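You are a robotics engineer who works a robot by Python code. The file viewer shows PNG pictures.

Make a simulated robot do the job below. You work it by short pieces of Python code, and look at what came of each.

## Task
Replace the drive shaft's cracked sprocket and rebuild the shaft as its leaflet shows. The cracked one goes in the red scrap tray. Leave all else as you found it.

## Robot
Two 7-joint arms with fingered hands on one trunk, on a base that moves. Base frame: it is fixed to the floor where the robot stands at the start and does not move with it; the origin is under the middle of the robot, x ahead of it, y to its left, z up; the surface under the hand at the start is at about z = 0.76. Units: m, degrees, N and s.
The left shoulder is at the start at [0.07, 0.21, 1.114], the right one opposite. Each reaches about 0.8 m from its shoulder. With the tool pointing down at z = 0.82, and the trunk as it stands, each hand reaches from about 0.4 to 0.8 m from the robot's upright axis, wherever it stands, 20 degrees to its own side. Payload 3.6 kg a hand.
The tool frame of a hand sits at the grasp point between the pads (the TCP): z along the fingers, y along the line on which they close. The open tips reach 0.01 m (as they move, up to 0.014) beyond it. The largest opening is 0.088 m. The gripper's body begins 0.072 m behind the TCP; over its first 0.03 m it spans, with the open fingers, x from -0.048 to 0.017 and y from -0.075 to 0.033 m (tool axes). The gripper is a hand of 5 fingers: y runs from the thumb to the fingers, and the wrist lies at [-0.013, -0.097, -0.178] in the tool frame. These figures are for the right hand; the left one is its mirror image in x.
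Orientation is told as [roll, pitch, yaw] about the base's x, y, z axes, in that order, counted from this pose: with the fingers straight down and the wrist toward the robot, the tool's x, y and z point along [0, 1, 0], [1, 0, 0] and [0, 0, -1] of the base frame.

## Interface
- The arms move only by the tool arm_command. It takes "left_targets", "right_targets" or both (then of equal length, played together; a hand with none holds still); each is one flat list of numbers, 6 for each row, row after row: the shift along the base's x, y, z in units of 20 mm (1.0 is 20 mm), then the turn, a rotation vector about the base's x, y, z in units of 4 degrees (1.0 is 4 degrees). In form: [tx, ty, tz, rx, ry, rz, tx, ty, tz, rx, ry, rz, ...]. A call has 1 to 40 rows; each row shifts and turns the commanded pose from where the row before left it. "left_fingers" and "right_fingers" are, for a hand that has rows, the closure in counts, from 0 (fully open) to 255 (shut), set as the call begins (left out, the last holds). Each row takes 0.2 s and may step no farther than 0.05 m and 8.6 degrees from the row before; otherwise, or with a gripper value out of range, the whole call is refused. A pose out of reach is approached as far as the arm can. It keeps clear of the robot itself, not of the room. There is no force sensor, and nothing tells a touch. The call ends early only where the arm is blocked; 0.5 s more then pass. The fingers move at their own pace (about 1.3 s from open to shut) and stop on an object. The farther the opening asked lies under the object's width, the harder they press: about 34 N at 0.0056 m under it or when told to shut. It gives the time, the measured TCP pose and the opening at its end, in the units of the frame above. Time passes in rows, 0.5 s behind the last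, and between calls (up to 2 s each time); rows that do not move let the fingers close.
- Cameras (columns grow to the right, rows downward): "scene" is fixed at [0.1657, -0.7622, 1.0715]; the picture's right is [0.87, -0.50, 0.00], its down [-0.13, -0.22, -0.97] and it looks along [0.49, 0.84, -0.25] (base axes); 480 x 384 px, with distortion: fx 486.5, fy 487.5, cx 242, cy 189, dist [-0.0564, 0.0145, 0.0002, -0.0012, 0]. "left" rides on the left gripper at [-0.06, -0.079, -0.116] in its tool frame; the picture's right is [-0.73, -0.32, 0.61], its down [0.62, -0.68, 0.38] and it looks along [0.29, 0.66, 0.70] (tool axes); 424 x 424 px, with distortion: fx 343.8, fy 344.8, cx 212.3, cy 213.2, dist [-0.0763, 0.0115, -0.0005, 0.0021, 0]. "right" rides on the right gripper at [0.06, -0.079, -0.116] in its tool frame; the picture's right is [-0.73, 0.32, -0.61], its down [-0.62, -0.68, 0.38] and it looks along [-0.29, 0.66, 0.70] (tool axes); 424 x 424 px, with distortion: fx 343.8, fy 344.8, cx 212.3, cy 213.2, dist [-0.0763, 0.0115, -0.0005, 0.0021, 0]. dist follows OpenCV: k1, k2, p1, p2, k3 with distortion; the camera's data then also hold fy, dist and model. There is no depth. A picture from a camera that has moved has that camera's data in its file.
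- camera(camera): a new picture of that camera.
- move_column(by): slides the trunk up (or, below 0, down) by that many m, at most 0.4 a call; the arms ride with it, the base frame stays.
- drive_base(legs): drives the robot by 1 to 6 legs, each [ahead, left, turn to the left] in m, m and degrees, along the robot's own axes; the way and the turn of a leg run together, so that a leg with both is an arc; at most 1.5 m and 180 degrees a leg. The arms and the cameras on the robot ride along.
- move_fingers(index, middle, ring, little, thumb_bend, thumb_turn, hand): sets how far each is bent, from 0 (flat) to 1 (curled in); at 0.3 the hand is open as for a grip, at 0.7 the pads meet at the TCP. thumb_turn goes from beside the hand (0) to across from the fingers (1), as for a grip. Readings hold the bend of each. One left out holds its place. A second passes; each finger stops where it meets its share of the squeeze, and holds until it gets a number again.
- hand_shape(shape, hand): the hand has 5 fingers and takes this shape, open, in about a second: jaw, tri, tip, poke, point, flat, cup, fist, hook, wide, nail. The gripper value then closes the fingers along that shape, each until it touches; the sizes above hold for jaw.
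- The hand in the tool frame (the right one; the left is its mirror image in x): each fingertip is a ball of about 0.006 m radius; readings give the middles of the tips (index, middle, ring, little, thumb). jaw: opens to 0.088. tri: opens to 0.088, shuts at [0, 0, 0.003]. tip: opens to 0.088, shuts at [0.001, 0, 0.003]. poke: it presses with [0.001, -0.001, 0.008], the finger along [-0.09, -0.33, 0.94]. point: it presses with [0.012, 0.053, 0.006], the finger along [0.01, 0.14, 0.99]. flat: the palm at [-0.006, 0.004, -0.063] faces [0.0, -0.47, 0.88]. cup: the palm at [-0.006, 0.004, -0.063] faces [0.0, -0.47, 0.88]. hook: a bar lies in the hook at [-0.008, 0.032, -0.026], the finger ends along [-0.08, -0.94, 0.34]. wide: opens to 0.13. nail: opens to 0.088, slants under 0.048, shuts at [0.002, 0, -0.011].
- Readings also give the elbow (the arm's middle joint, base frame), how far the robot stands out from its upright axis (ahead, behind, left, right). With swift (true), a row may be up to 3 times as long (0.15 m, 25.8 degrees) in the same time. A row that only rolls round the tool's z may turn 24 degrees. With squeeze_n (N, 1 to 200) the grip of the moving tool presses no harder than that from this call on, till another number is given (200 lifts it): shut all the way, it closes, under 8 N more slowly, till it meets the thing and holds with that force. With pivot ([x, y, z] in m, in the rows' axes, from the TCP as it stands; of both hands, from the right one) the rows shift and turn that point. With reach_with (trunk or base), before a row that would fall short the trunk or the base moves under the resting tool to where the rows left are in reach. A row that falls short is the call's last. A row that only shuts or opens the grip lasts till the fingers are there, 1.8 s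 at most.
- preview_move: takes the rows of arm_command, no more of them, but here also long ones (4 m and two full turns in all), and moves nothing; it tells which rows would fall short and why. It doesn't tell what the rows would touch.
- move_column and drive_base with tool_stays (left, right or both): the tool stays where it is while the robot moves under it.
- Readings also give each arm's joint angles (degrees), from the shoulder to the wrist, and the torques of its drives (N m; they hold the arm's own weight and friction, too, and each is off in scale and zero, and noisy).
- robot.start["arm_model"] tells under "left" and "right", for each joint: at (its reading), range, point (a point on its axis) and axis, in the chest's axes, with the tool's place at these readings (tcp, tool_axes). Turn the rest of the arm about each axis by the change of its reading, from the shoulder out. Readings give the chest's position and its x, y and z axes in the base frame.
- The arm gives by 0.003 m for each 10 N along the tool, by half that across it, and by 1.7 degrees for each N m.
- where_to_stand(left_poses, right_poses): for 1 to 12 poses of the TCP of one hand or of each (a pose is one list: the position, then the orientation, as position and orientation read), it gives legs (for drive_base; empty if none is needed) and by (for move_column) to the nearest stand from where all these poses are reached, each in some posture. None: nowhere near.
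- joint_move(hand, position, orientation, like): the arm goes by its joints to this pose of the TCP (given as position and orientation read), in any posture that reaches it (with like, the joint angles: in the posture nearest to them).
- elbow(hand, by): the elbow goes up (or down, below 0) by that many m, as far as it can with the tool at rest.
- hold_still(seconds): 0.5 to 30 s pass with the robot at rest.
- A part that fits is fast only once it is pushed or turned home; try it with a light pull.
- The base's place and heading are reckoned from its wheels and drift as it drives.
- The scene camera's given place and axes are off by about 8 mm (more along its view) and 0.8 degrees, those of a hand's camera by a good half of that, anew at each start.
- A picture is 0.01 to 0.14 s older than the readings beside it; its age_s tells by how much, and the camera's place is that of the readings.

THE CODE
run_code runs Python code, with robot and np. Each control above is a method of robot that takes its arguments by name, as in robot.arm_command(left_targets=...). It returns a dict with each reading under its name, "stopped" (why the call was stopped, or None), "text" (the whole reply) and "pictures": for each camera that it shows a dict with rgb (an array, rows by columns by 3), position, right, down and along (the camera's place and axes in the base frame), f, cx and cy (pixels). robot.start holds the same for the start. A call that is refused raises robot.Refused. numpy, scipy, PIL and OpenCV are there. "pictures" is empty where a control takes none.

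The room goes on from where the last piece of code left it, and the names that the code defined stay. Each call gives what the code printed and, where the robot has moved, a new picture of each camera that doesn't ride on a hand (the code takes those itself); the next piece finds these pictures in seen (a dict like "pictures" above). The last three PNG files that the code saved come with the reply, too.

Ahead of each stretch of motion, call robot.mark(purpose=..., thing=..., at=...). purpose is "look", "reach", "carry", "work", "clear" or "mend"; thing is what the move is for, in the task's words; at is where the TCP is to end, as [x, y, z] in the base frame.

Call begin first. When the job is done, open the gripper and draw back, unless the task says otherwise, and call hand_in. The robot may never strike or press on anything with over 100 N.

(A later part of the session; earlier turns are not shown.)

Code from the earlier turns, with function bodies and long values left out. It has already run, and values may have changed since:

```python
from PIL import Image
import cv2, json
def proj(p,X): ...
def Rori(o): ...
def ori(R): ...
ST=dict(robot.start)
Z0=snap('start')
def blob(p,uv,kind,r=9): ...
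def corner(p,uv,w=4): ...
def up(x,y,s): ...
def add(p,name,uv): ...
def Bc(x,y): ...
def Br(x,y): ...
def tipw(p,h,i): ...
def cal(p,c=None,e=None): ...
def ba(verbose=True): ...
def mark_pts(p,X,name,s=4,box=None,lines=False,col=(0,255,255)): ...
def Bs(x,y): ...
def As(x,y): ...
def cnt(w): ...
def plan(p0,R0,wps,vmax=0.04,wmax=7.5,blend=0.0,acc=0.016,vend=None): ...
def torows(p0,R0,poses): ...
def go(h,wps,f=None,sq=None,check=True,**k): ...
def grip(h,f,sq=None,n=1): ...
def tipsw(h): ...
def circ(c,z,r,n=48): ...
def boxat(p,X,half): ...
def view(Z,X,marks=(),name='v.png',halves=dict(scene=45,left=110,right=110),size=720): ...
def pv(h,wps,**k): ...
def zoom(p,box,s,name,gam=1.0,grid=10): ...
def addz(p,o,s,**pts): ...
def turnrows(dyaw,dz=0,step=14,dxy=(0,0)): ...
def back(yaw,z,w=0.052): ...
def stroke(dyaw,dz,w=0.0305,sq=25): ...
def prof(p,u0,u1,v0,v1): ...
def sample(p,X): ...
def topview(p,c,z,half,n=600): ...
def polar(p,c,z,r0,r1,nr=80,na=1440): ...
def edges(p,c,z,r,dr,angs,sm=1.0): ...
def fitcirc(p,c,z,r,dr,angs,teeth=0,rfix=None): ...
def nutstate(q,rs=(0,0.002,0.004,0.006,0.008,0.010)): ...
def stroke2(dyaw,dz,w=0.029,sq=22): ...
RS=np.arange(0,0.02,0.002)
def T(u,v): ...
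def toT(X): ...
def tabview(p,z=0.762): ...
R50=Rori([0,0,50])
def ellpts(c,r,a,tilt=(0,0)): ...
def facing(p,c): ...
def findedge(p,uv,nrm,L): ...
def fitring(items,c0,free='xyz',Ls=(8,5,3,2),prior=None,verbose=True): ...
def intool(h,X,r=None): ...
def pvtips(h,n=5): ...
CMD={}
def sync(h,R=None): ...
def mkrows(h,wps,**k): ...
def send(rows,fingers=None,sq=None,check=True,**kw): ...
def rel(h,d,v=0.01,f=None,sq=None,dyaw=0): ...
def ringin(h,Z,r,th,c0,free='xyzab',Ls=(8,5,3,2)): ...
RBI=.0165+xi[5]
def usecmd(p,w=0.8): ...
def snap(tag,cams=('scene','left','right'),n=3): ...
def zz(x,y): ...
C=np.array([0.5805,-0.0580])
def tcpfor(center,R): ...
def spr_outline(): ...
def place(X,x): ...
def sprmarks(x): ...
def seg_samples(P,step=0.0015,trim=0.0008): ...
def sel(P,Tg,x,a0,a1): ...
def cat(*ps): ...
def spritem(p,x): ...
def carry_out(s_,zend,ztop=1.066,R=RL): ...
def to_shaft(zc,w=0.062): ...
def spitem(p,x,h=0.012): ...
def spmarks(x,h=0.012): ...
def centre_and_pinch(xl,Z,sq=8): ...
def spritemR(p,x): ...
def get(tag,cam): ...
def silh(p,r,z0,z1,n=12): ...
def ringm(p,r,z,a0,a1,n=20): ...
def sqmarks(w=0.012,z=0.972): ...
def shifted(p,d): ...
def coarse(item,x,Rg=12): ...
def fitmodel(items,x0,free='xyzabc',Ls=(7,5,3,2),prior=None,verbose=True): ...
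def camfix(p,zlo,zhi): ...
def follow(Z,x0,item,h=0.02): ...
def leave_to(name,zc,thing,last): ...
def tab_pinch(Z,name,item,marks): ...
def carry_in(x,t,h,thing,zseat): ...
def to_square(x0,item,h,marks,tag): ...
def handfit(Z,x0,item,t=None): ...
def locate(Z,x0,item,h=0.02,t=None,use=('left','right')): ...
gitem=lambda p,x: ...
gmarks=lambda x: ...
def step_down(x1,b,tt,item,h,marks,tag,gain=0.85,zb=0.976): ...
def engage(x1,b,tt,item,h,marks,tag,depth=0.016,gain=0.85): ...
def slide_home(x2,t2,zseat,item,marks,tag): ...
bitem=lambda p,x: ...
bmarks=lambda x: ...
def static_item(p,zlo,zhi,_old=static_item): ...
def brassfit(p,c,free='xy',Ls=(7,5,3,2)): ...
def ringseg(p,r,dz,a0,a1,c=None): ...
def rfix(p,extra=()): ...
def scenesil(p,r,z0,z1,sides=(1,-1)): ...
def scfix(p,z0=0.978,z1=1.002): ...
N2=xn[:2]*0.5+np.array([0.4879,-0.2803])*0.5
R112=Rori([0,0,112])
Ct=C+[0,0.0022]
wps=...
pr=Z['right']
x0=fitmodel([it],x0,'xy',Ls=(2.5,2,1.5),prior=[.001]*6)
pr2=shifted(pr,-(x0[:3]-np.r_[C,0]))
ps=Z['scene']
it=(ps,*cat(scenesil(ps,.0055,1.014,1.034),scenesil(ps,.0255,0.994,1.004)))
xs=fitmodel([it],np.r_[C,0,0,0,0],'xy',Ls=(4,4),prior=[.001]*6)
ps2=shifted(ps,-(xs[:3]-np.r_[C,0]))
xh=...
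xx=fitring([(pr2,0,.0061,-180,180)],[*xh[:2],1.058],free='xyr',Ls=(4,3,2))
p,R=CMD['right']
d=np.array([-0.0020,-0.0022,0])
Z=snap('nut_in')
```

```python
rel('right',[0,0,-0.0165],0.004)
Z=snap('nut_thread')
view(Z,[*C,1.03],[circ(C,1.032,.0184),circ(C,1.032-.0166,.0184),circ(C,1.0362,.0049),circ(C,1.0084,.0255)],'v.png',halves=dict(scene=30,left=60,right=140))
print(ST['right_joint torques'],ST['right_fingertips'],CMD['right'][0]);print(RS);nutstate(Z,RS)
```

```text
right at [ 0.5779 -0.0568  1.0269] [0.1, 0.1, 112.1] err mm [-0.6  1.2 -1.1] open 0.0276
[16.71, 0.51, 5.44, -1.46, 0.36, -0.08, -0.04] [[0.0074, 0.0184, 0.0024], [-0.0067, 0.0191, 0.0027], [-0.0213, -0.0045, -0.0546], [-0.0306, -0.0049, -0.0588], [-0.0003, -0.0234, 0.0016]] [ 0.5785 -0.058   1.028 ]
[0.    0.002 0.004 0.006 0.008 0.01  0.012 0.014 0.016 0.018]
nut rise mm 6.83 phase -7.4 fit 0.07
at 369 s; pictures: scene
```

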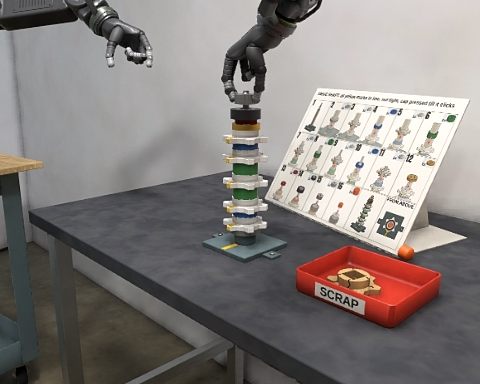

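View /workdir/runs/start0/v.png

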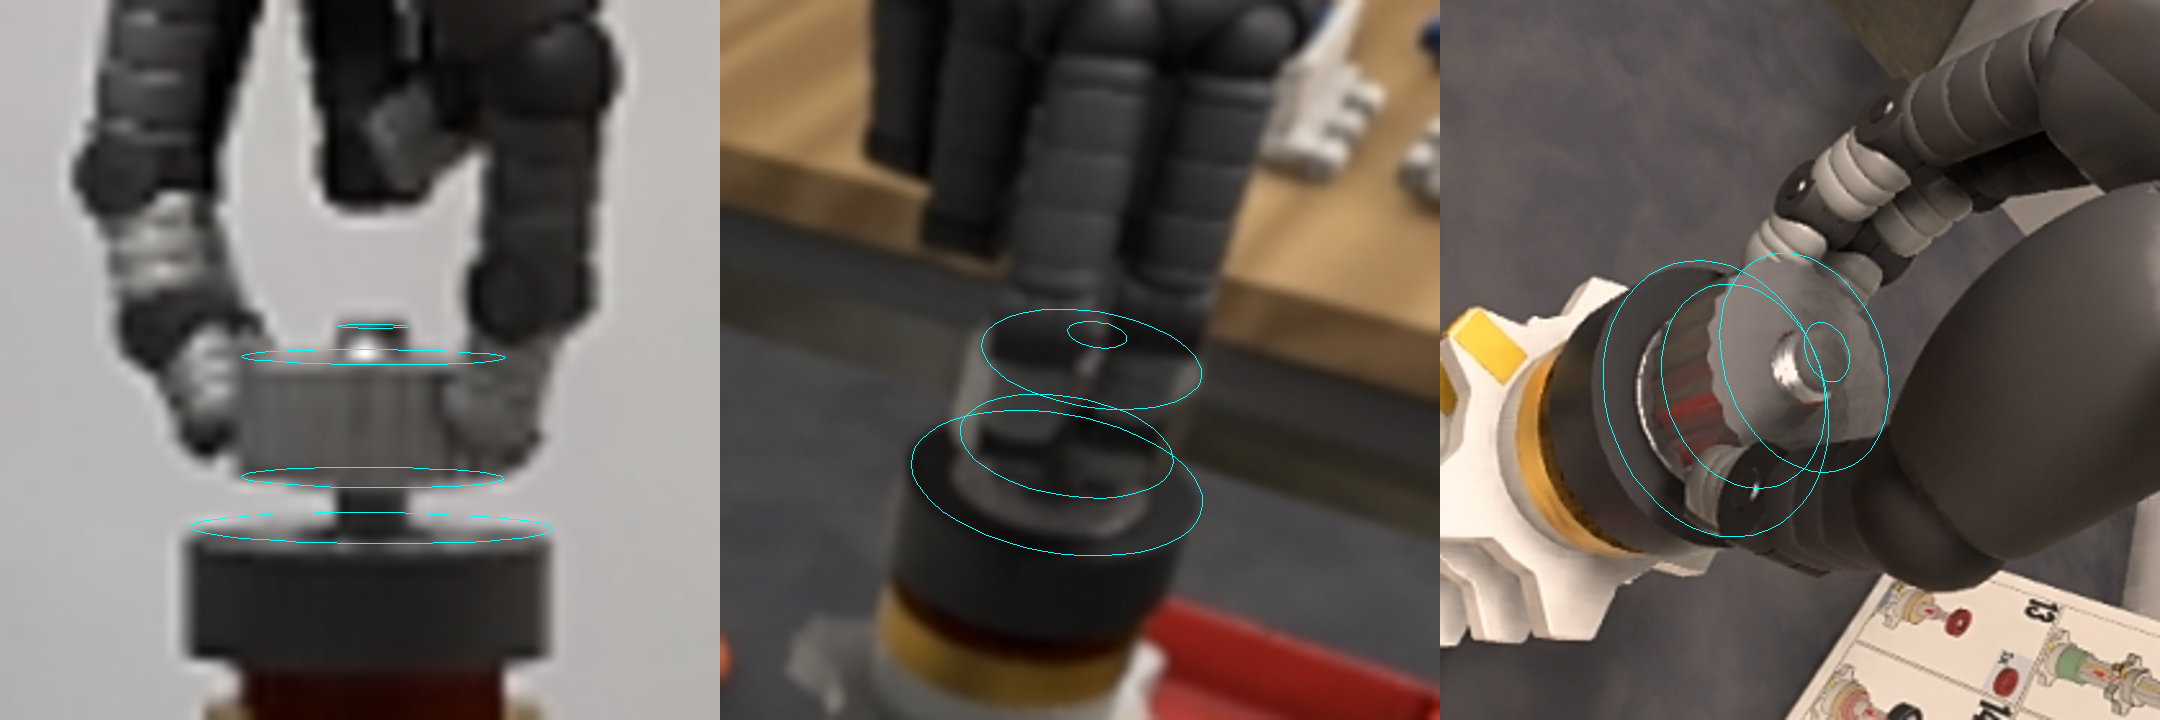

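```python
robot.mark(purpose='work',thing='knurled nut',at=[float(C[0]),float(C[1]),1.020])
def yawc():
    return ori(CMD['right'][1])[2]
def turn_to(yaw,xyz,step,f=None,sq=None,wait=0):
    p,R=CMD['right'];d=np.array(xyz)-p
    rows=turnrows(yaw-yawc(),d[2],step=step,dxy=d[:2])
    if wait: rows=np.r_[np.zeros((wait,6)),rows]
    send({'right':rows},None if f is None else {'right':f},sq)
    print('turn',ST['right_position'],ST['right_orientation'],ST['right_opening'],ST['right_joint torques'])
print(yawc(),ST["right joints allow a turn about the tool's z of"])
turn_to(-22,[C[0]-0.0005,C[1]-0.0005,1.0262],14)
Z=snap('s1',('right','scene'));nutstate(Z,RS)
view(Z,[*C,1.03],[circ(C,1.031,.0184),circ(C,1.0362,.0049),circ(C,1.0084,.0255)],'v.png',halves=dict(scene=30,left=60,right=140))
print(ST['right_fingertips'])
```

```text
112.0000000000006 [70.0, 0.0]
turn [0.5805, -0.0576, 1.0259] [0.2, -0.1, -21.4] 0.0277 [12.41, -0.16, 4.15, -1.08, 0.5, -0.56, -0.09]
nut rise mm 6.98 phase 6.1 fit 0.12
[[0.0078, 0.0202, 0.0033], [-0.0063, 0.0197, 0.0028], [-0.0213, -0.0045, -0.0546], [-0.0306, -0.0049, -0.0588], [0.0024, -0.0207, 0.0033]]
at 372 s; pictures: scene, v.png
```

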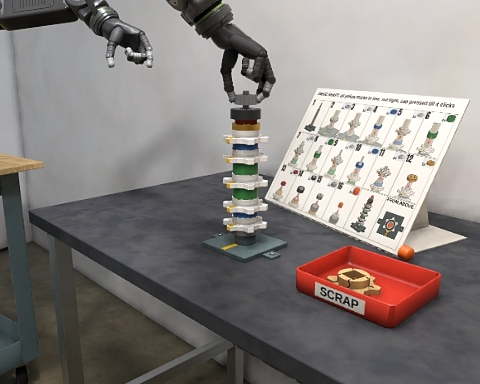

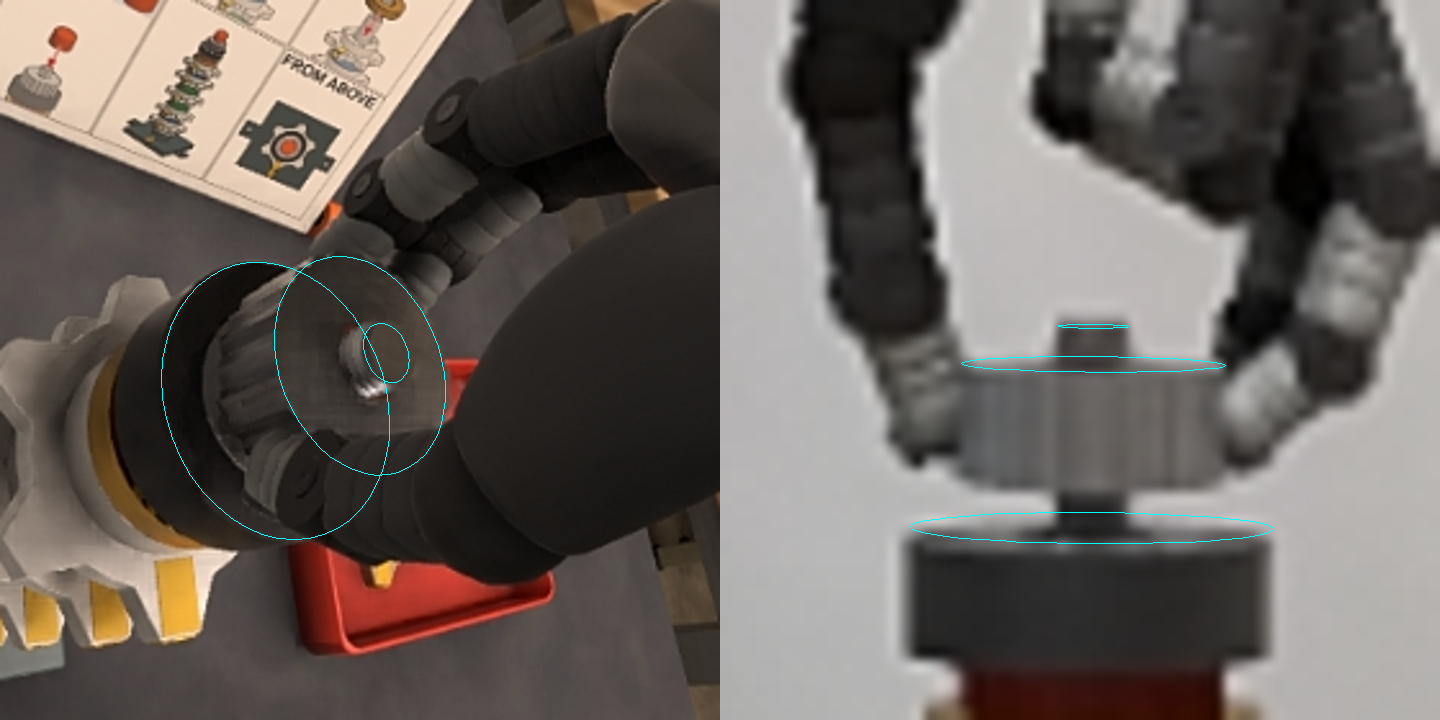

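```python
def scnut(p):
    # height of the nut's top edge in the scene picture, against the pin's top
    cp=cal(p);out=[]
    I=p['rgb'].astype(float).mean(2)
    def edge(u,v0):
        vs=np.arange(v0-5,v0+5,.1);g=cv2.remap(I.astype(np.float32),np.full((1,len(vs)),u,np.float32),vs[None].astype(np.float32),cv2.INTER_LINEAR)[0]
        hi=g[:8].mean();lo=g[-12:].mean();m=(hi+lo)/2;k=np.argmax(g<m);return vs[k]
    u0,v0=proj(cp,np.r_[C,1.0362])[0];sc=(proj(cp,np.r_[C,1.0262])[0][1]-v0)/10
    vt=edge(u0,v0-1.5)
    return u0,v0,sc,vt
def cycle(rise,sq=14,dz=-0.0010,w=0.050,f=255):
    turn_to(112,[C[0]-0.0008,C[1],1.0205+rise],20,f=cnt(w),wait=1)
    grip('right',f,sq)
    turn_to(-22,[C[0]-0.0005,C[1]-0.0005,1.0205+rise+dz],16)
    Z=snap('s',('right','scene'));r=nutstate(Z,RS);return Z,r
Z,r=cycle(0.0062)
view(Z,[*C,1.03],[circ(C,1.031,.0184),circ(C,1.0362,.0049),circ(C,1.0084,.0255)],'v.png',halves=dict(scene=30,left=60,right=140))
```

```text
turn [0.5795, -0.0566, 1.0264] [0.2, -0.3, 112.0] 0.0507 [16.28, -0.23, 4.95, -0.5, 0.39, 0.01, -0.05]
right grip 0.0294 [0.5797, -0.057, 1.0264] [0.2, -0.1, 111.9] [[0.0067, 0.019, 0.0035], [-0.0082, 0.0189, 0.0031], [-0.021, -0.0066, -0.0483], [-0.0297, -0.0071, -0.0544], [-0.0004, -0.0229, 0.0013]]
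turn [0.5811, -0.0582, 1.025] [0.3, 0.0, -22.1] 0.027 [12.41, 0.47, 3.82, -1.56, 0.26, -0.71, -0.11]
nut rise mm 6.65 phase 6.5 fit 0.12
at 379 s; pictures: scene, v.png
```

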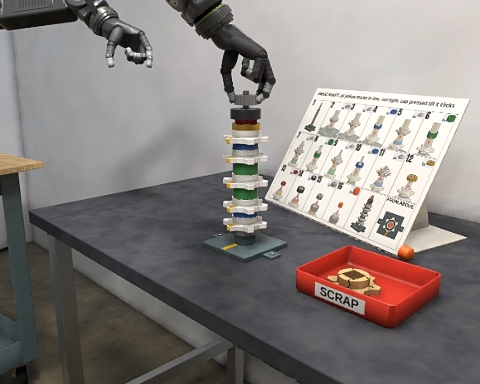

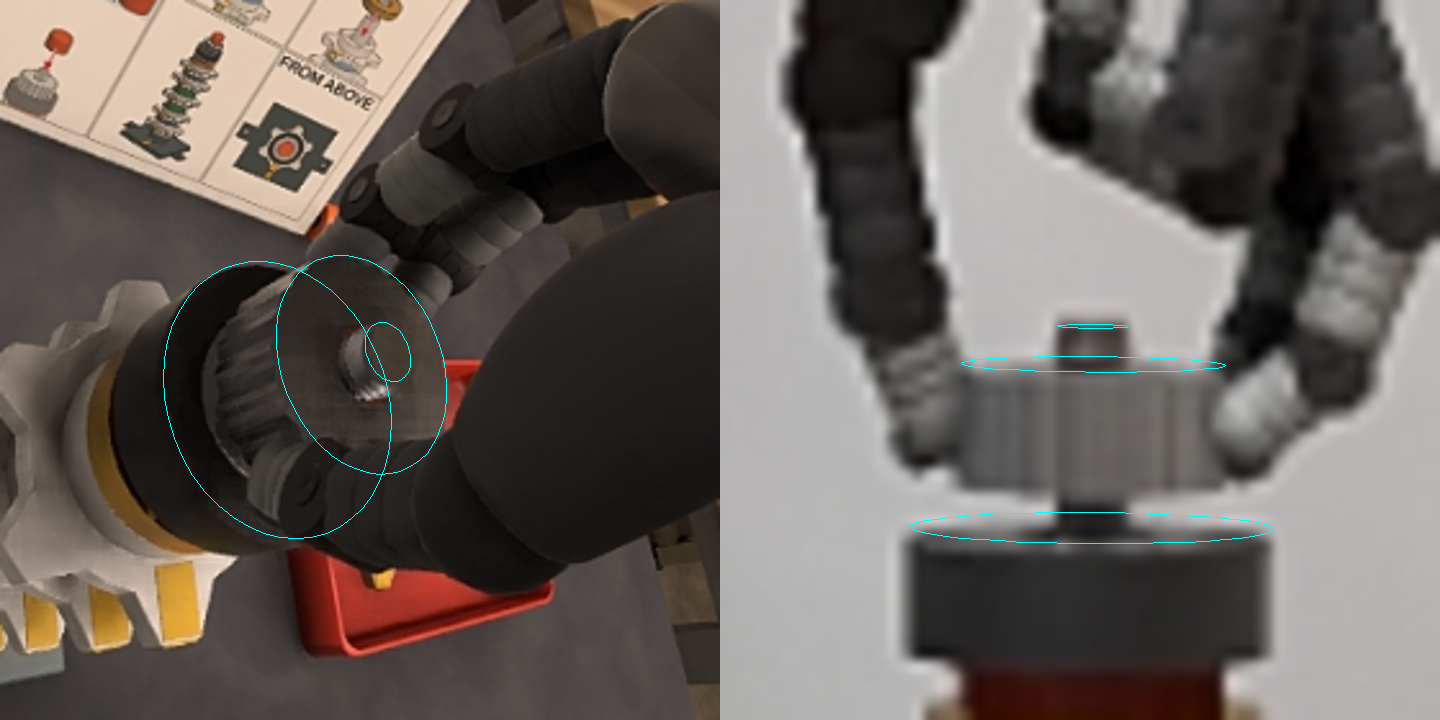

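```python
LOG=[6.98,6.65]
for i in range(3):
    Z,r=cycle((LOG[-1]-0.8)/1000);LOG.append(r)
    if r>LOG[-2]+0.2: break
print(LOG)
view(Z,[*C,1.03],[circ(C,1.031,.0184),circ(C,1.0362,.0049),circ(C,1.0084,.0255)],'v.png',halves=dict(scene=30,left=60,right=140))
```

```text
turn [0.5802, -0.0581, 1.0269] [0.2, 0.0, 111.8] 0.0508 [16.42, -0.3, 4.61, -0.57, 0.4, 0.02, -0.05]
right grip 0.0289 [0.5801, -0.0583, 1.0265] [0.2, 0.1, 111.9] [[0.007, 0.0184, 0.0037], [-0.0076, 0.0192, 0.0031], [-0.0216, -0.0059, -0.0485], [-0.0297, -0.0072, -0.0538], [-0.0005, -0.022, 0.0015]]
turn [0.5804, -0.0563, 1.0267] [0.4, 0.0, -21.8] 0.0279 [12.66, 0.98, 3.68, -1.03, 0.32, -1.21, -0.21]
nut rise mm 5.37 phase -7.3 fit 0.11
Traceback (most recent call last):
  File "code103", line 5, in <module>
    if r>LOG[-2]+0.2: break
         ~~~~~~~^~~~
TypeError: unsupported operand type(s) for +: 'dict' and 'float'
at 387 s; pictures: scene
```

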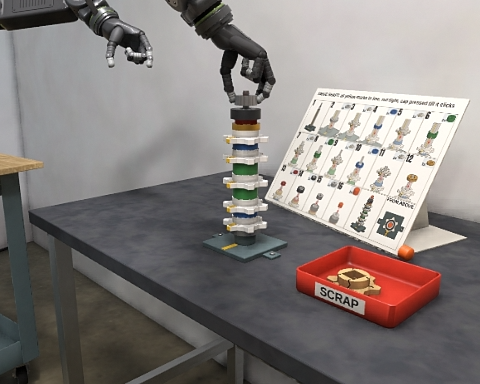

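```python
LOG=[e for e in LOG if isinstance(e,dict)]
RISE=[6.98,6.65,5.37]
for i in range(3):
    Z,r=cycle((RISE[-1]-0.6)/1000);RISE.append(r)
    if r>RISE[-2]+0.2: break
print(RISE)
view(Z,[*C,1.03],[circ(C,1.025+r/1000,.0184),circ(C,1.0362,.0049),circ(C,1.0084,.0255)],'v.png',halves=dict(scene=30,left=60,right=140))
```

```text
turn [0.5785, -0.0573, 1.0261] [0.2, -0.1, 112.0] 0.0495 [15.78, -0.15, 4.96, -0.46, 0.39, 0.01, -0.03]
right grip 0.0289 [0.5789, -0.0575, 1.0257] [0.2, 0.0, 112.1] [[0.008, 0.0197, 0.0042], [-0.0084, 0.0202, 0.0033], [-0.0213, -0.0057, -0.0515], [-0.0296, -0.0056, -0.0564], [0.0005, -0.0224, 0.0023]]
turn [0.5798, -0.057, 1.0253] [0.3, 0.1, -21.7] 0.028 [12.35, 0.61, 3.33, -1.42, 0.39, -0.84, -0.14]
nut rise mm 4.90 phase -7.5 fit 0.13
turn [0.579, -0.058, 1.025] [0.1, -0.2, 112.1] 0.0514 [16.42, -0.32, 4.68, -0.89, 0.49, -0.02, -0.03]
right grip 0.0276 [0.5784, -0.0571, 1.0244] [0.1, 0.0, 111.9] [[0.0067, 0.0189, 0.0028], [-0.007, 0.0193, 0.004], [-0.0209, -0.0065, -0.0482], [-0.0304, -0.0066, -0.0539], [0.0002, -0.0221, 0.0016]]
turn [0.5816, -0.0567, 1.0244] [0.2, 0.1, -21.9] 0.0256 [11.86, 1.11, 3.2, -1.0, 0.59, -1.03, -0.25]
nut rise mm 3.95 phase 6.4 fit 0.21
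turn [0.5793, -0.0584, 1.0243] [0.3, -0.2, 111.9] 0.0517 [16.48, -0.32, 4.65, -0.95, 0.5, -0.03, -0.05]
right grip 0.0277 [0.5788, -0.058, 1.0237] [0.3, 0.0, 111.9] [[0.008, 0.0197, 0.0026], [-0.0067, 0.0206, 0.0029], [-0.021, -0.0062, -0.0517], [-0.0301, -0.0061, -0.0559], [0.0005, -0.0225, 0.0016]]
turn [0.5811, -0.0576, 1.0232] [0.0, 0.1, -21.6] 0.0277 [13.48, 0.99, 4.0, -1.96, 0.13, -1.03, -0.13]
nut rise mm 4.08 phase 5.4 fit 0.17
[6.98, 6.65, 5.37, np.float64(4.899349400946378), np.float64(3.95115552480438), np.float64(4.0840644890540645)]
at 411 s; pictures: scene, v.png
```

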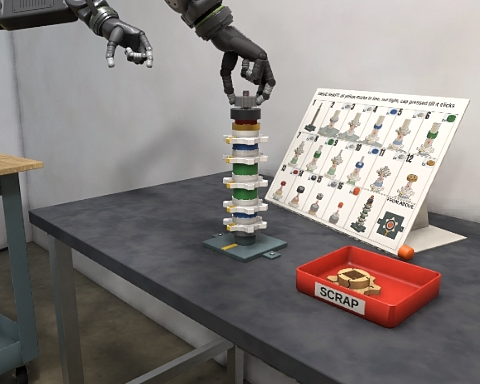

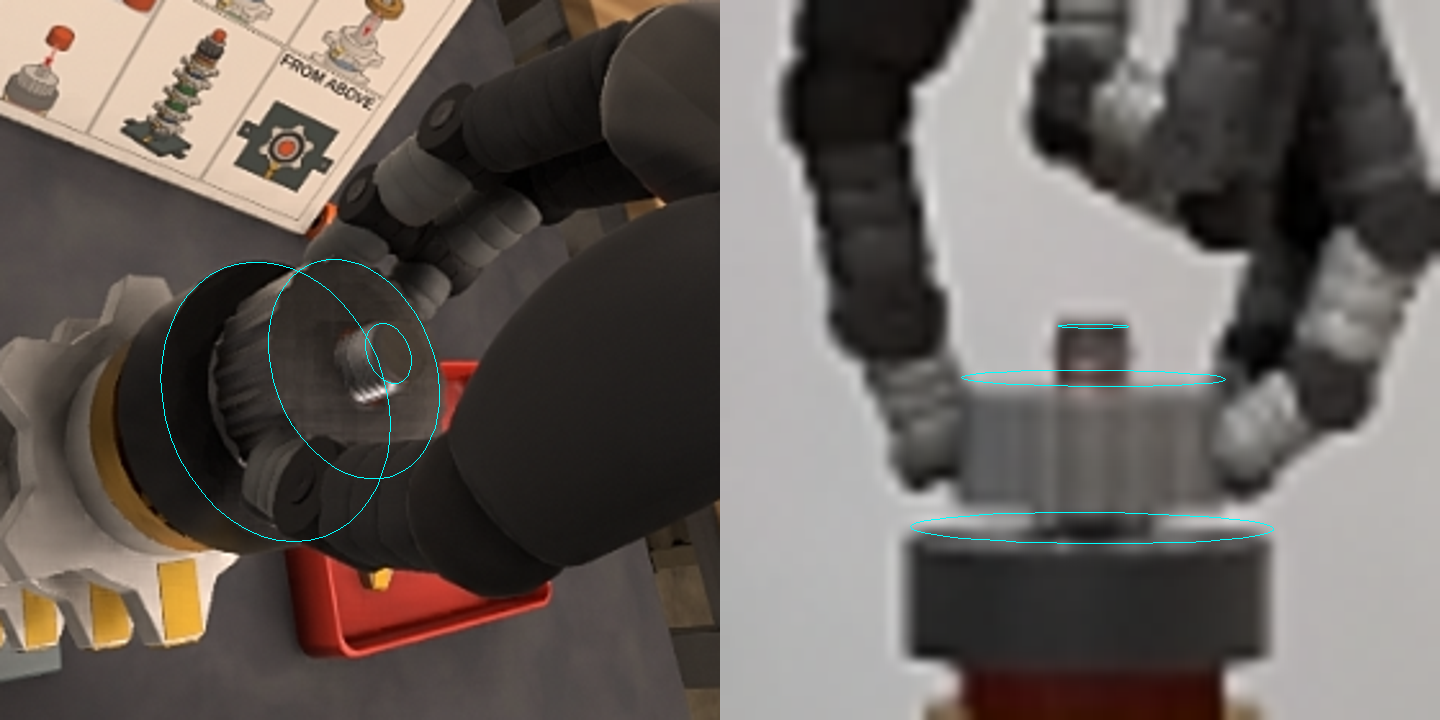

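```python
for rr in [3.4,2.8,2.2,1.6]:
    Z,r=cycle(rr/1000);RISE.append(r)
print(np.round(RISE,2))
view(Z,[*C,1.03],[circ(C,1.025+r/1000,.0184),circ(C,1.0362,.0049),circ(C,1.0084,.0255)],'v.png',halves=dict(scene=30,left=60,right=140))
```

```text
turn [0.5799, -0.0571, 1.0242] [0.1, -0.1, 111.9] 0.0504 [16.36, -0.28, 4.64, -1.0, 0.53, -0.01, -0.04]
right grip 0.0281 [0.5799, -0.0571, 1.024] [0.2, 0.0, 111.9] [[0.008, 0.0189, 0.0048], [-0.0063, 0.0197, 0.0035], [-0.0208, -0.0063, -0.0496], [-0.0302, -0.0072, -0.0536], [-0.0001, -0.0238, 0.0015]]
turn [0.5808, -0.0591, 1.0227] [0.1, 0.1, -22.0] 0.0274 [13.75, 0.78, 3.72, -1.53, 0.25, -0.85, -0.15]
nut rise mm 3.06 phase 5.6 fit 0.13
turn [0.5792, -0.0585, 1.0226] [0.0, -0.3, 111.7] 0.0497 [16.38, -0.3, 4.56, -0.86, 0.49, 0.0, -0.05]
right grip 0.0294 [0.5795, -0.0583, 1.0224] [0.1, -0.1, 111.8] [[0.0073, 0.0204, 0.0033], [-0.0074, 0.0197, 0.0032], [-0.0214, -0.0069, -0.0502], [-0.0301, -0.0057, -0.0551], [0.0009, -0.0202, 0.0026]]
turn [0.581, -0.0574, 1.0233] [0.0, 0.1, -21.9] 0.0274 [13.59, 1.77, 3.22, -2.41, -0.02, -1.34, -0.12]
nut rise mm 2.34 phase 4.6 fit 0.13
turn [0.5796, -0.0585, 1.0236] [0.2, 0.1, 111.8] 0.051 [15.68, -0.35, 5.03, -0.76, 0.56, 0.03, -0.03]
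right grip 0.0277 [0.5788, -0.0586, 1.0237] [0.2, 0.0, 111.8] [[0.0072, 0.0186, 0.0031], [-0.0066, 0.0198, 0.0027], [-0.0218, -0.0054, -0.0495], [-0.0296, -0.0074, -0.0537], [0.0005, -0.0224, 0.0031]]
turn [0.5817, -0.0579, 1.0204] [0.3, 0.0, -21.5] 0.0274 [12.23, 1.4, 2.7, -1.39, 0.49, -1.35, -0.19]
nut rise mm 2.02 phase 3.0 fit 0.16
turn [0.5797, -0.0593, 1.0225] [0.3, -0.2, 111.8] 0.0506 [16.41, -0.29, 4.41, -0.77, 0.41, -0.01, -0.05]
right grip 0.029 [0.579, -0.0586, 1.0225] [0.3, -0.1, 111.7] [[0.0086, 0.0205, 0.0033], [-0.0075, 0.0197, 0.0032], [-0.0201, -0.0067, -0.0526], [-0.0292, -0.0067, -0.0573], [0.001, -0.0208, 0.0008]]
turn [0.58, -0.0581, 1.0225] [0.2, -0.1, -21.8] 0.0276 [14.45, 2.41, 2.39, -2.9, -0.06, -1.65, -0.2]
nut rise mm 0.65 phase 1.2 fit 0.22
[6.98 6.65 5.37 4.9  3.95 4.08 3.06 2.34 2.02 0.65]
at 442 s; pictures: scene, v.png
```

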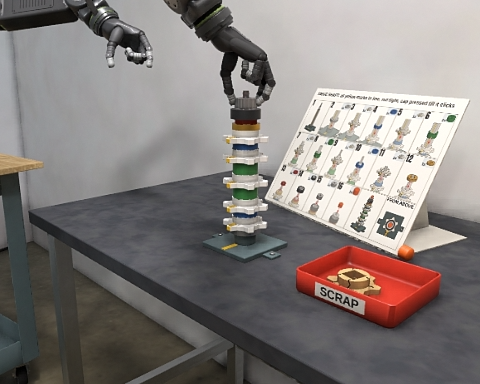

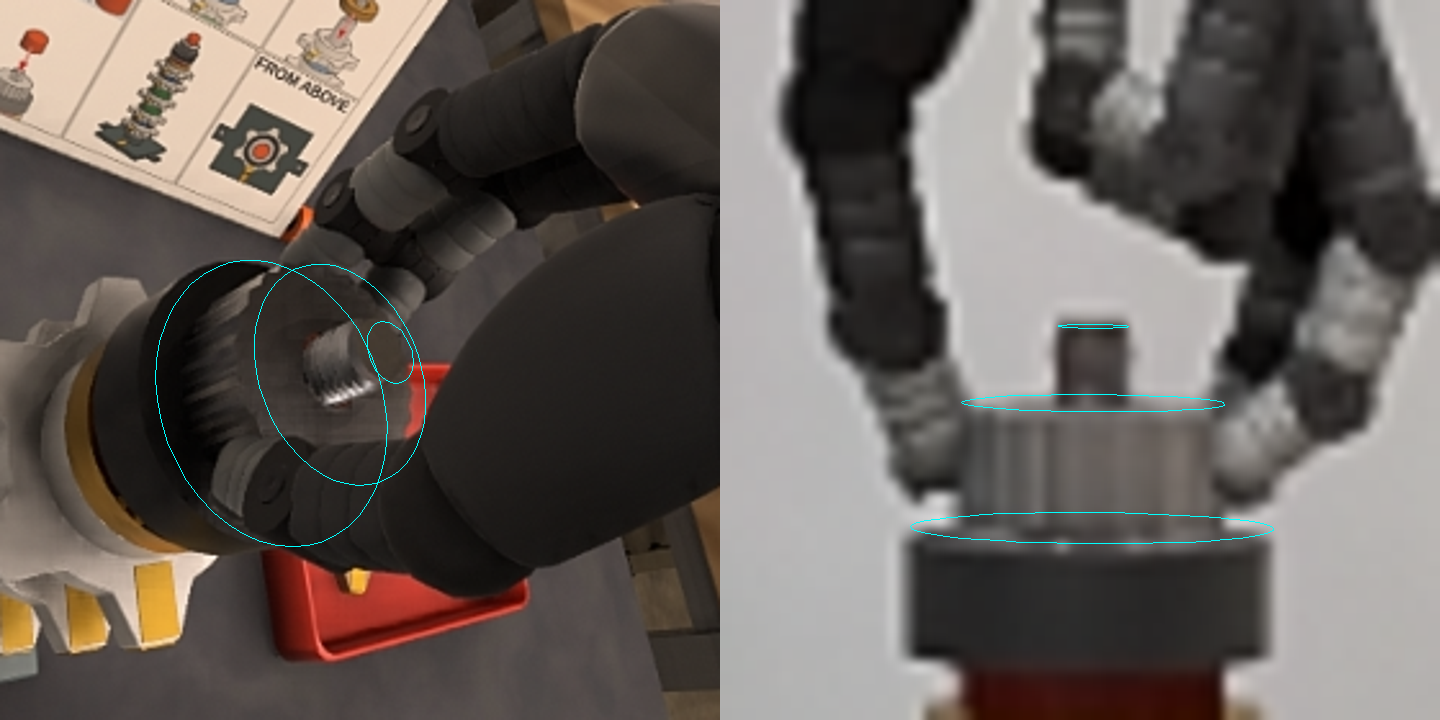

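```python
Z=snap('s10');nutstate(Z,RS)
view(Z,[*C,1.03],[circ(C,1.0255,.0184),circ(C,1.0362,.0049),circ(C,1.0084,.0255)],'v.png',halves=dict(scene=30,left=60,right=140))
print(ST['right_fingertips'],ST['right_position'],CMD['right'][0],Z['right']['position'])
```

```text
nut rise mm 0.66 phase 1.2 fit 0.23
[[0.0086, 0.0205, 0.0033], [-0.008, 0.019, 0.003], [-0.0208, -0.0041, -0.055], [-0.0312, -0.0053, -0.0589], [0.0034, -0.0212, 0.0024]] [0.58, -0.0581, 1.0225] [ 0.58   -0.0585  1.0211] [0.5303 0.0264 1.1352]
at 442 s; pictures: none, as the robot has not moved
```

View /workdir/runs/start0/v.png

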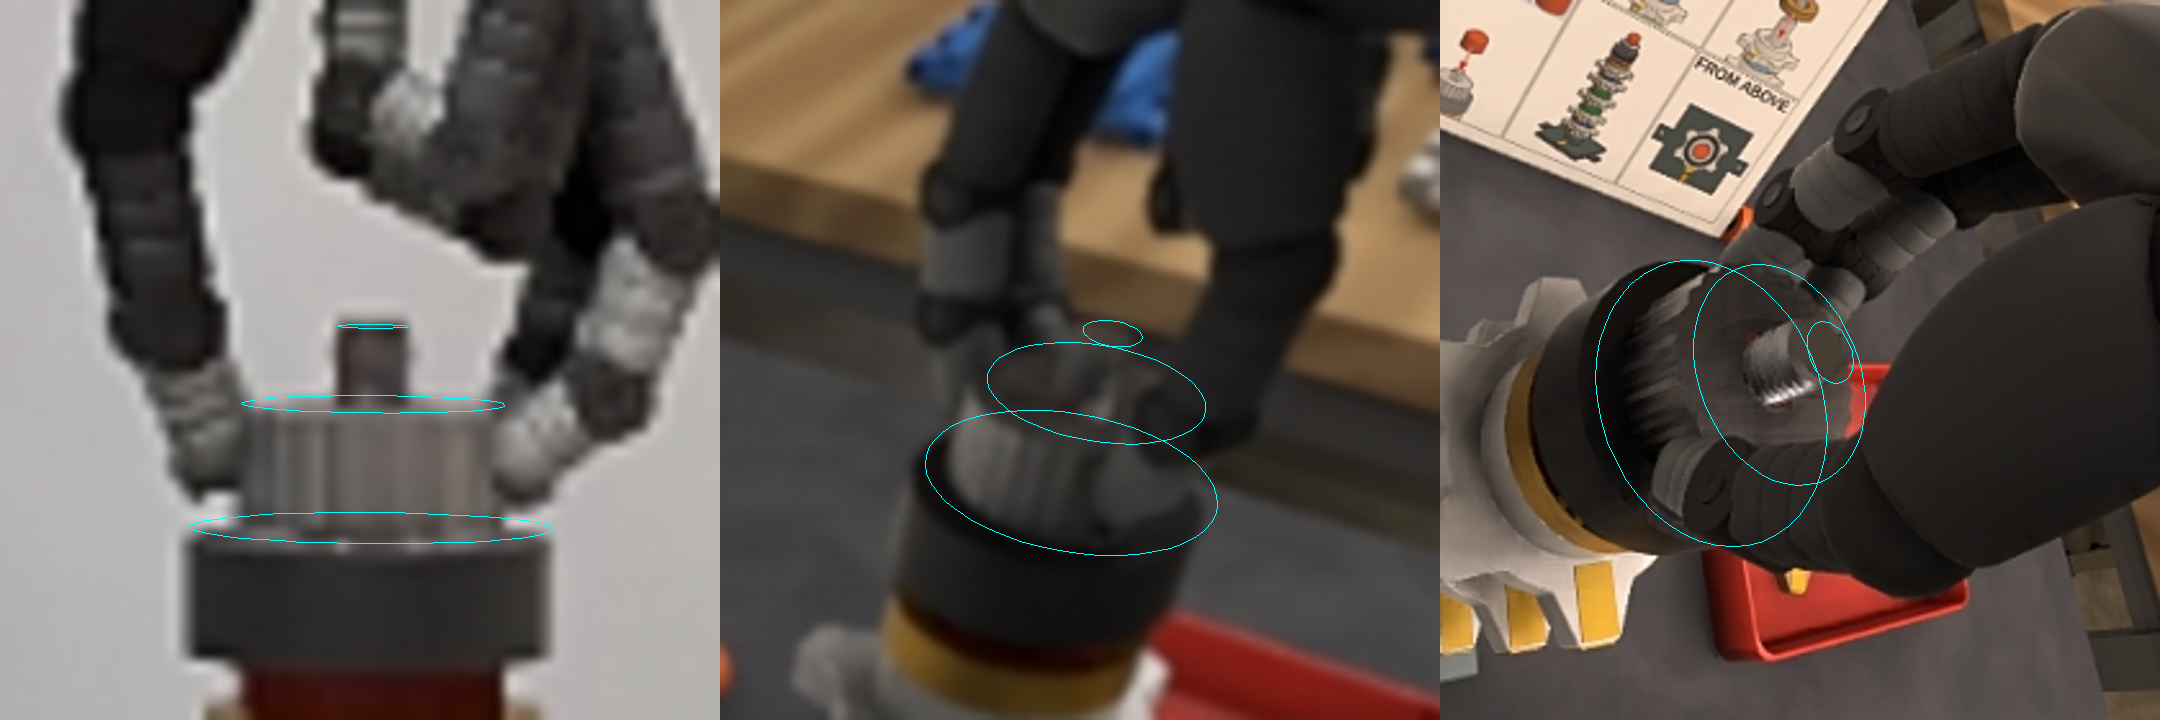

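```python
a=Z0['scene']['rgb'];b=Z['scene']['rgb']
u0,v0=proj(cal(Z['scene']),np.r_[C,1.02])[0];print(u0,v0)
x0,y0=int(u0)-22,int(v0)-22
ims=[Image.fromarray(q[y0:y0+44,x0:x0+44]).resize((880,880),Image.BICUBIC) for q in (a,b)]
W=Image.new('RGB',(1760,880));W.paste(ims[0],(0,0));W.paste(ims[1],(880,0));W.save('v.png')
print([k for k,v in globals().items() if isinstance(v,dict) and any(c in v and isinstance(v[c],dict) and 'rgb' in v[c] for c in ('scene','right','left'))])
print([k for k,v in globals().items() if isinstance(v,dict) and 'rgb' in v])
```

```text
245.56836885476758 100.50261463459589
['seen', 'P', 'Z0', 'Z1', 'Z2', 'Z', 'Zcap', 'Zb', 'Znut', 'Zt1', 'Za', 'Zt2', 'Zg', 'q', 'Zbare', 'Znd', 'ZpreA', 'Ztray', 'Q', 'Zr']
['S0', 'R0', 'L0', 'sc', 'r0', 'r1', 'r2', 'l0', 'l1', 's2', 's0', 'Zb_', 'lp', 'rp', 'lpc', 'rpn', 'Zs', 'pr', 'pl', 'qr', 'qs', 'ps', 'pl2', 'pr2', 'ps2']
at 442 s; pictures: v.png
```

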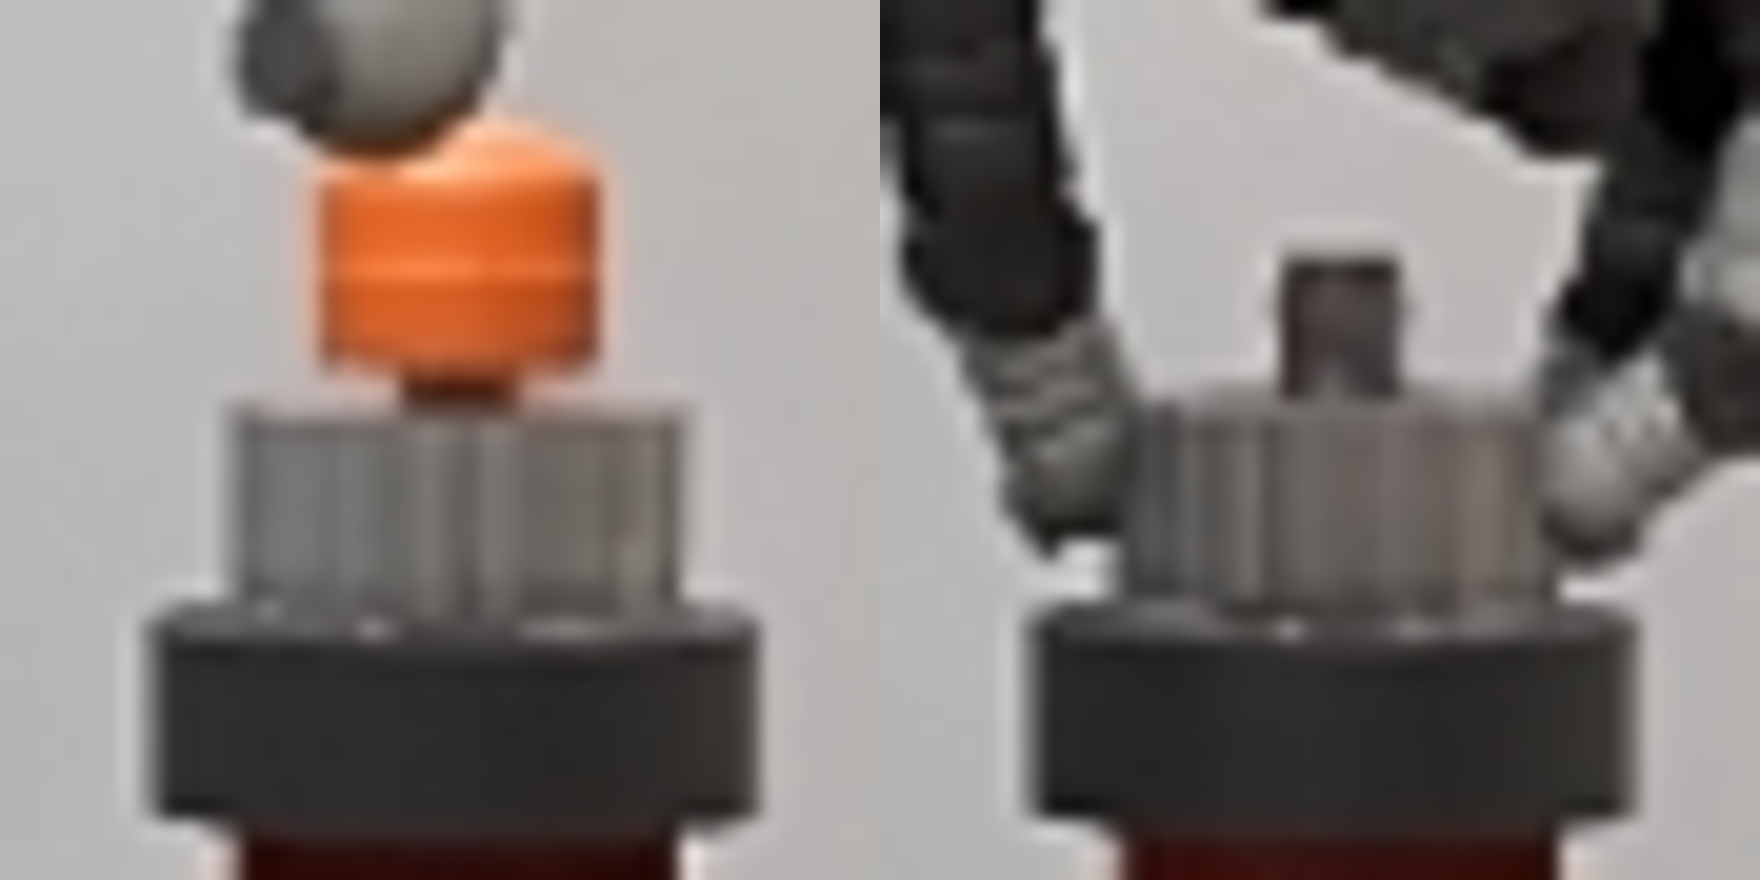

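View /workdir/runs/start0/v.png

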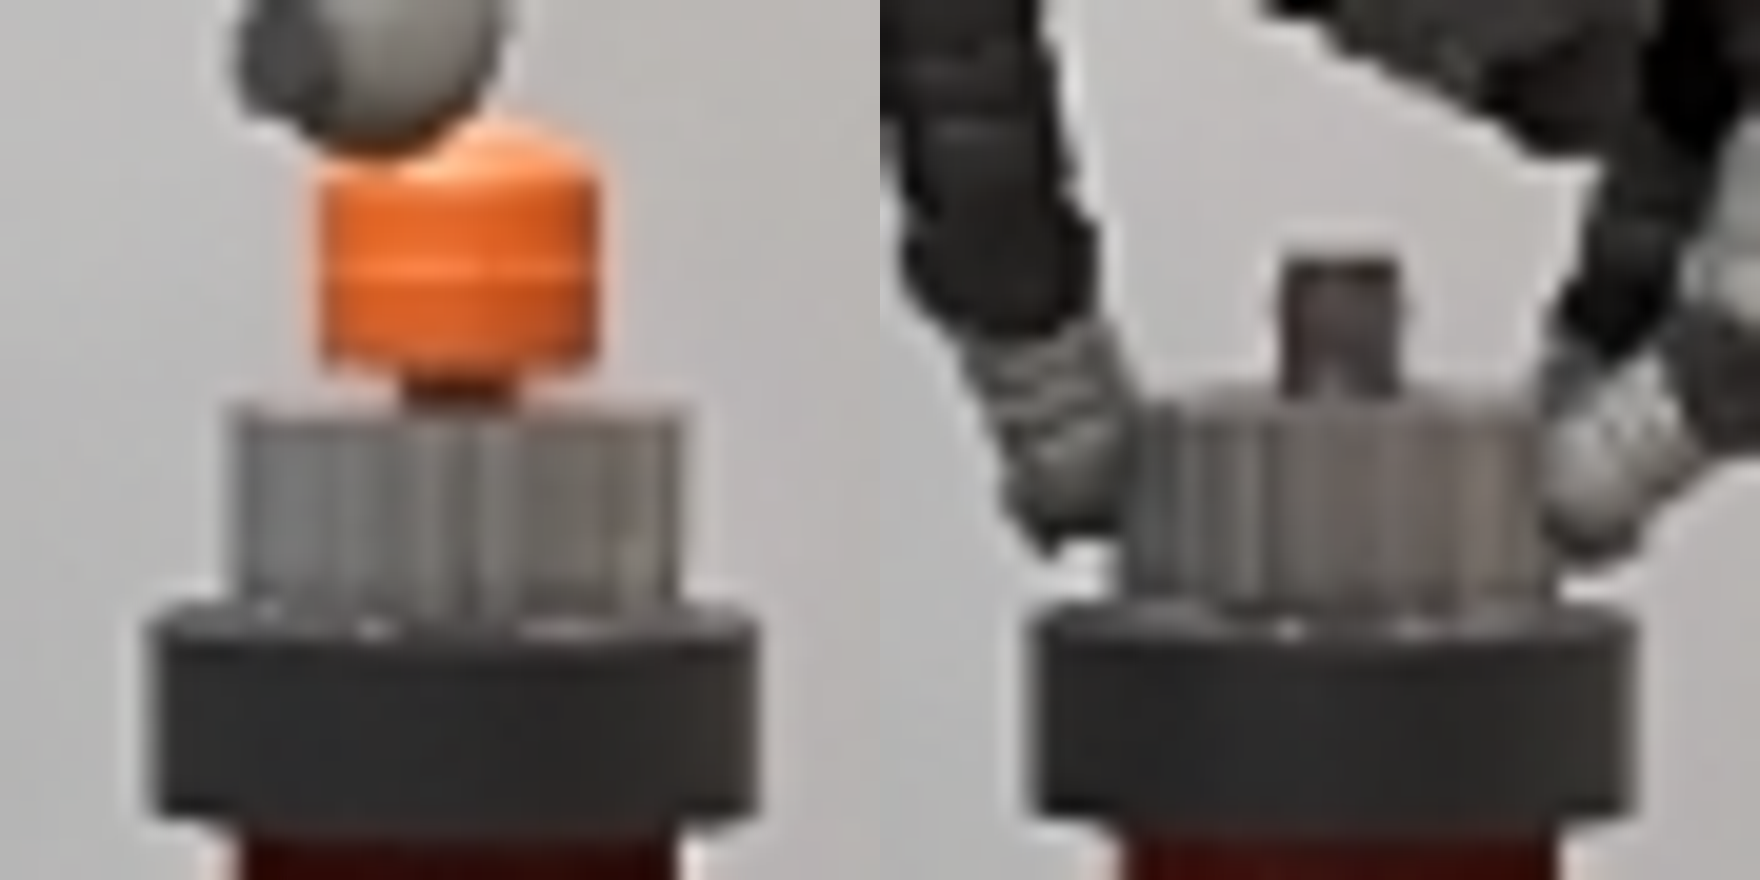

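```python
turn_to(112,[C[0]-0.0008,C[1],1.0212],20,f=cnt(0.05),wait=1)
Zo=snap('o',('right','scene'));nutstate(Zo,RS)
grip('right',255,16);print(ST['right_joint torques'])
Zo=snap('o',('right','scene'));nutstate(Zo,RS)
turn_to(-15.5,[C[0]-0.0005,C[1]-0.0003,1.0206],14)
Z=snap('s',('right','scene'));r=nutstate(Z,RS);print(ST['right_fingertips'])
view(Z,[*C,1.03],[circ(C,1.025+r/1000,.0184),circ(C,1.0362,.0049),circ(C,1.0084,.0255)],'v.png',halves=dict(scene=30,left=60,right=140))
```

```text
turn [0.5801, -0.0594, 1.0228] [0.2, -0.2, 111.6] 0.0515 [16.05, -0.43, 4.54, -0.64, 0.4, 0.01, -0.03]
nut rise mm -0.10 phase 1.4 fit 0.09
right grip 0.0276 [0.5793, -0.0588, 1.0218] [0.1, -0.2, 111.6] [[0.0068, 0.0204, 0.0026], [-0.0079, 0.0197, 0.0026], [-0.0202, -0.006, -0.0508], [-0.0304, -0.0069, -0.0567], [0.0016, -0.021, 0.0021]]
[16.49, 0.93, 4.91, -1.15, 0.19, 0.28, -0.08]
nut rise mm 0.43 phase 1.3 fit 0.09
turn [0.5802, -0.0607, 1.0225] [-0.1, 0.1, -15.0] 0.0259 [12.24, -0.46, 4.75, -1.69, 0.32, -0.06, 0.3]
nut rise mm 0.68 phase 6.8 fit 0.18
[[0.009, 0.0201, 0.0043], [-0.0088, 0.0187, 0.0025], [-0.021, -0.0042, -0.0547], [-0.0309, -0.0042, -0.0599], [-0.0024, -0.0198, 0.0018]]
at 450 s; pictures: scene, v.png
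```

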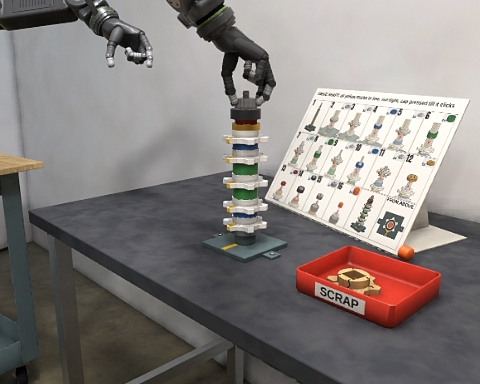

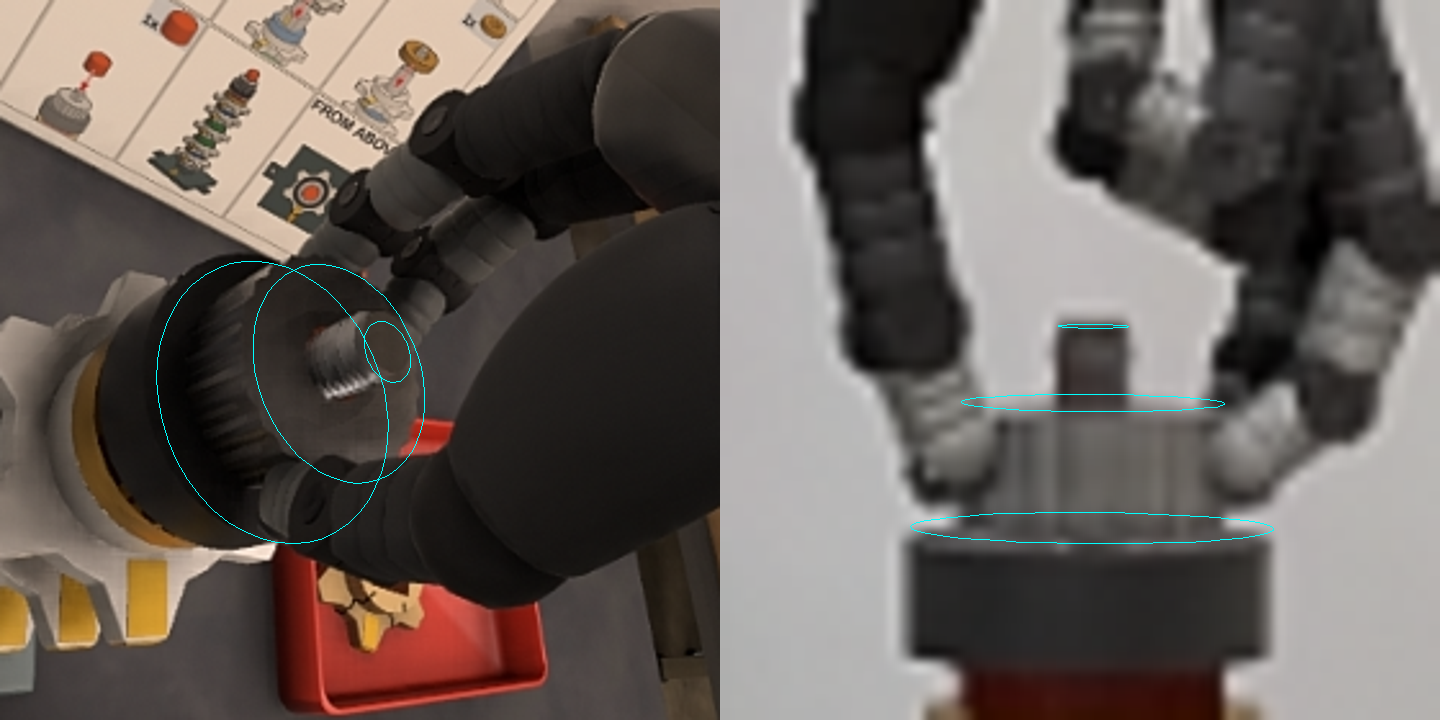

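```python
turn_to(100,[C[0]-0.0006,C[1]+0.0003,1.0205],20,f=cnt(0.05),wait=1)
Zo=snap('o',('right','scene'));nutstate(Zo,RS)
grip('right',255,200);print(ST['right_joint torques'])
Zo=snap('o',('right','scene'));nutstate(Zo,RS)
turn_to(65,[C[0]-0.0006,C[1]+0.0003,1.0205],8)
Z=snap('s',('right','scene'));r=nutstate(Z,RS);print(ST['right_fingertips'])
view(Z,[*C,1.03],[circ(C,1.025+r/1000,.0184),circ(C,1.0362,.0049),circ(C,1.0084,.0255)],'v.png',halves=dict(scene=30,left=60,right=140))
```

```text
turn [0.579, -0.0583, 1.0205] [0.2, 0.2, 100.1] 0.0495 [16.01, -0.44, 5.23, -0.81, 0.48, 0.1, -0.03]
nut rise mm 0.19 phase 6.8 fit 0.07
right grip 0.0244 [0.5805, -0.0582, 1.0201] [0.2, 0.2, 99.9] [[0.0072, 0.0202, 0.0032], [-0.0076, 0.0198, 0.0033], [-0.021, -0.006, -0.0518], [-0.0299, -0.007, -0.0567], [0.0017, -0.0205, 0.0021]]
[15.43, 0.0, 5.06, 0.41, 0.63, -0.32, 0.06]
nut rise mm -0.23 phase 6.8 fit 0.11
turn [0.5812, -0.0598, 1.0195] [0.2, 0.0, 65.5] 0.0207 [15.27, 0.19, 6.99, -0.89, 0.65, 0.19, 0.49]
nut rise mm 0.97 phase 7.3 fit 0.10
[[0.0092, 0.0197, 0.0042], [-0.0137, 0.0156, 0.0018], [-0.0212, -0.0045, -0.0549], [-0.0311, -0.005, -0.059], [-0.0092, -0.0161, 0.0001]]
at 457 s; pictures: scene, v.png
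```

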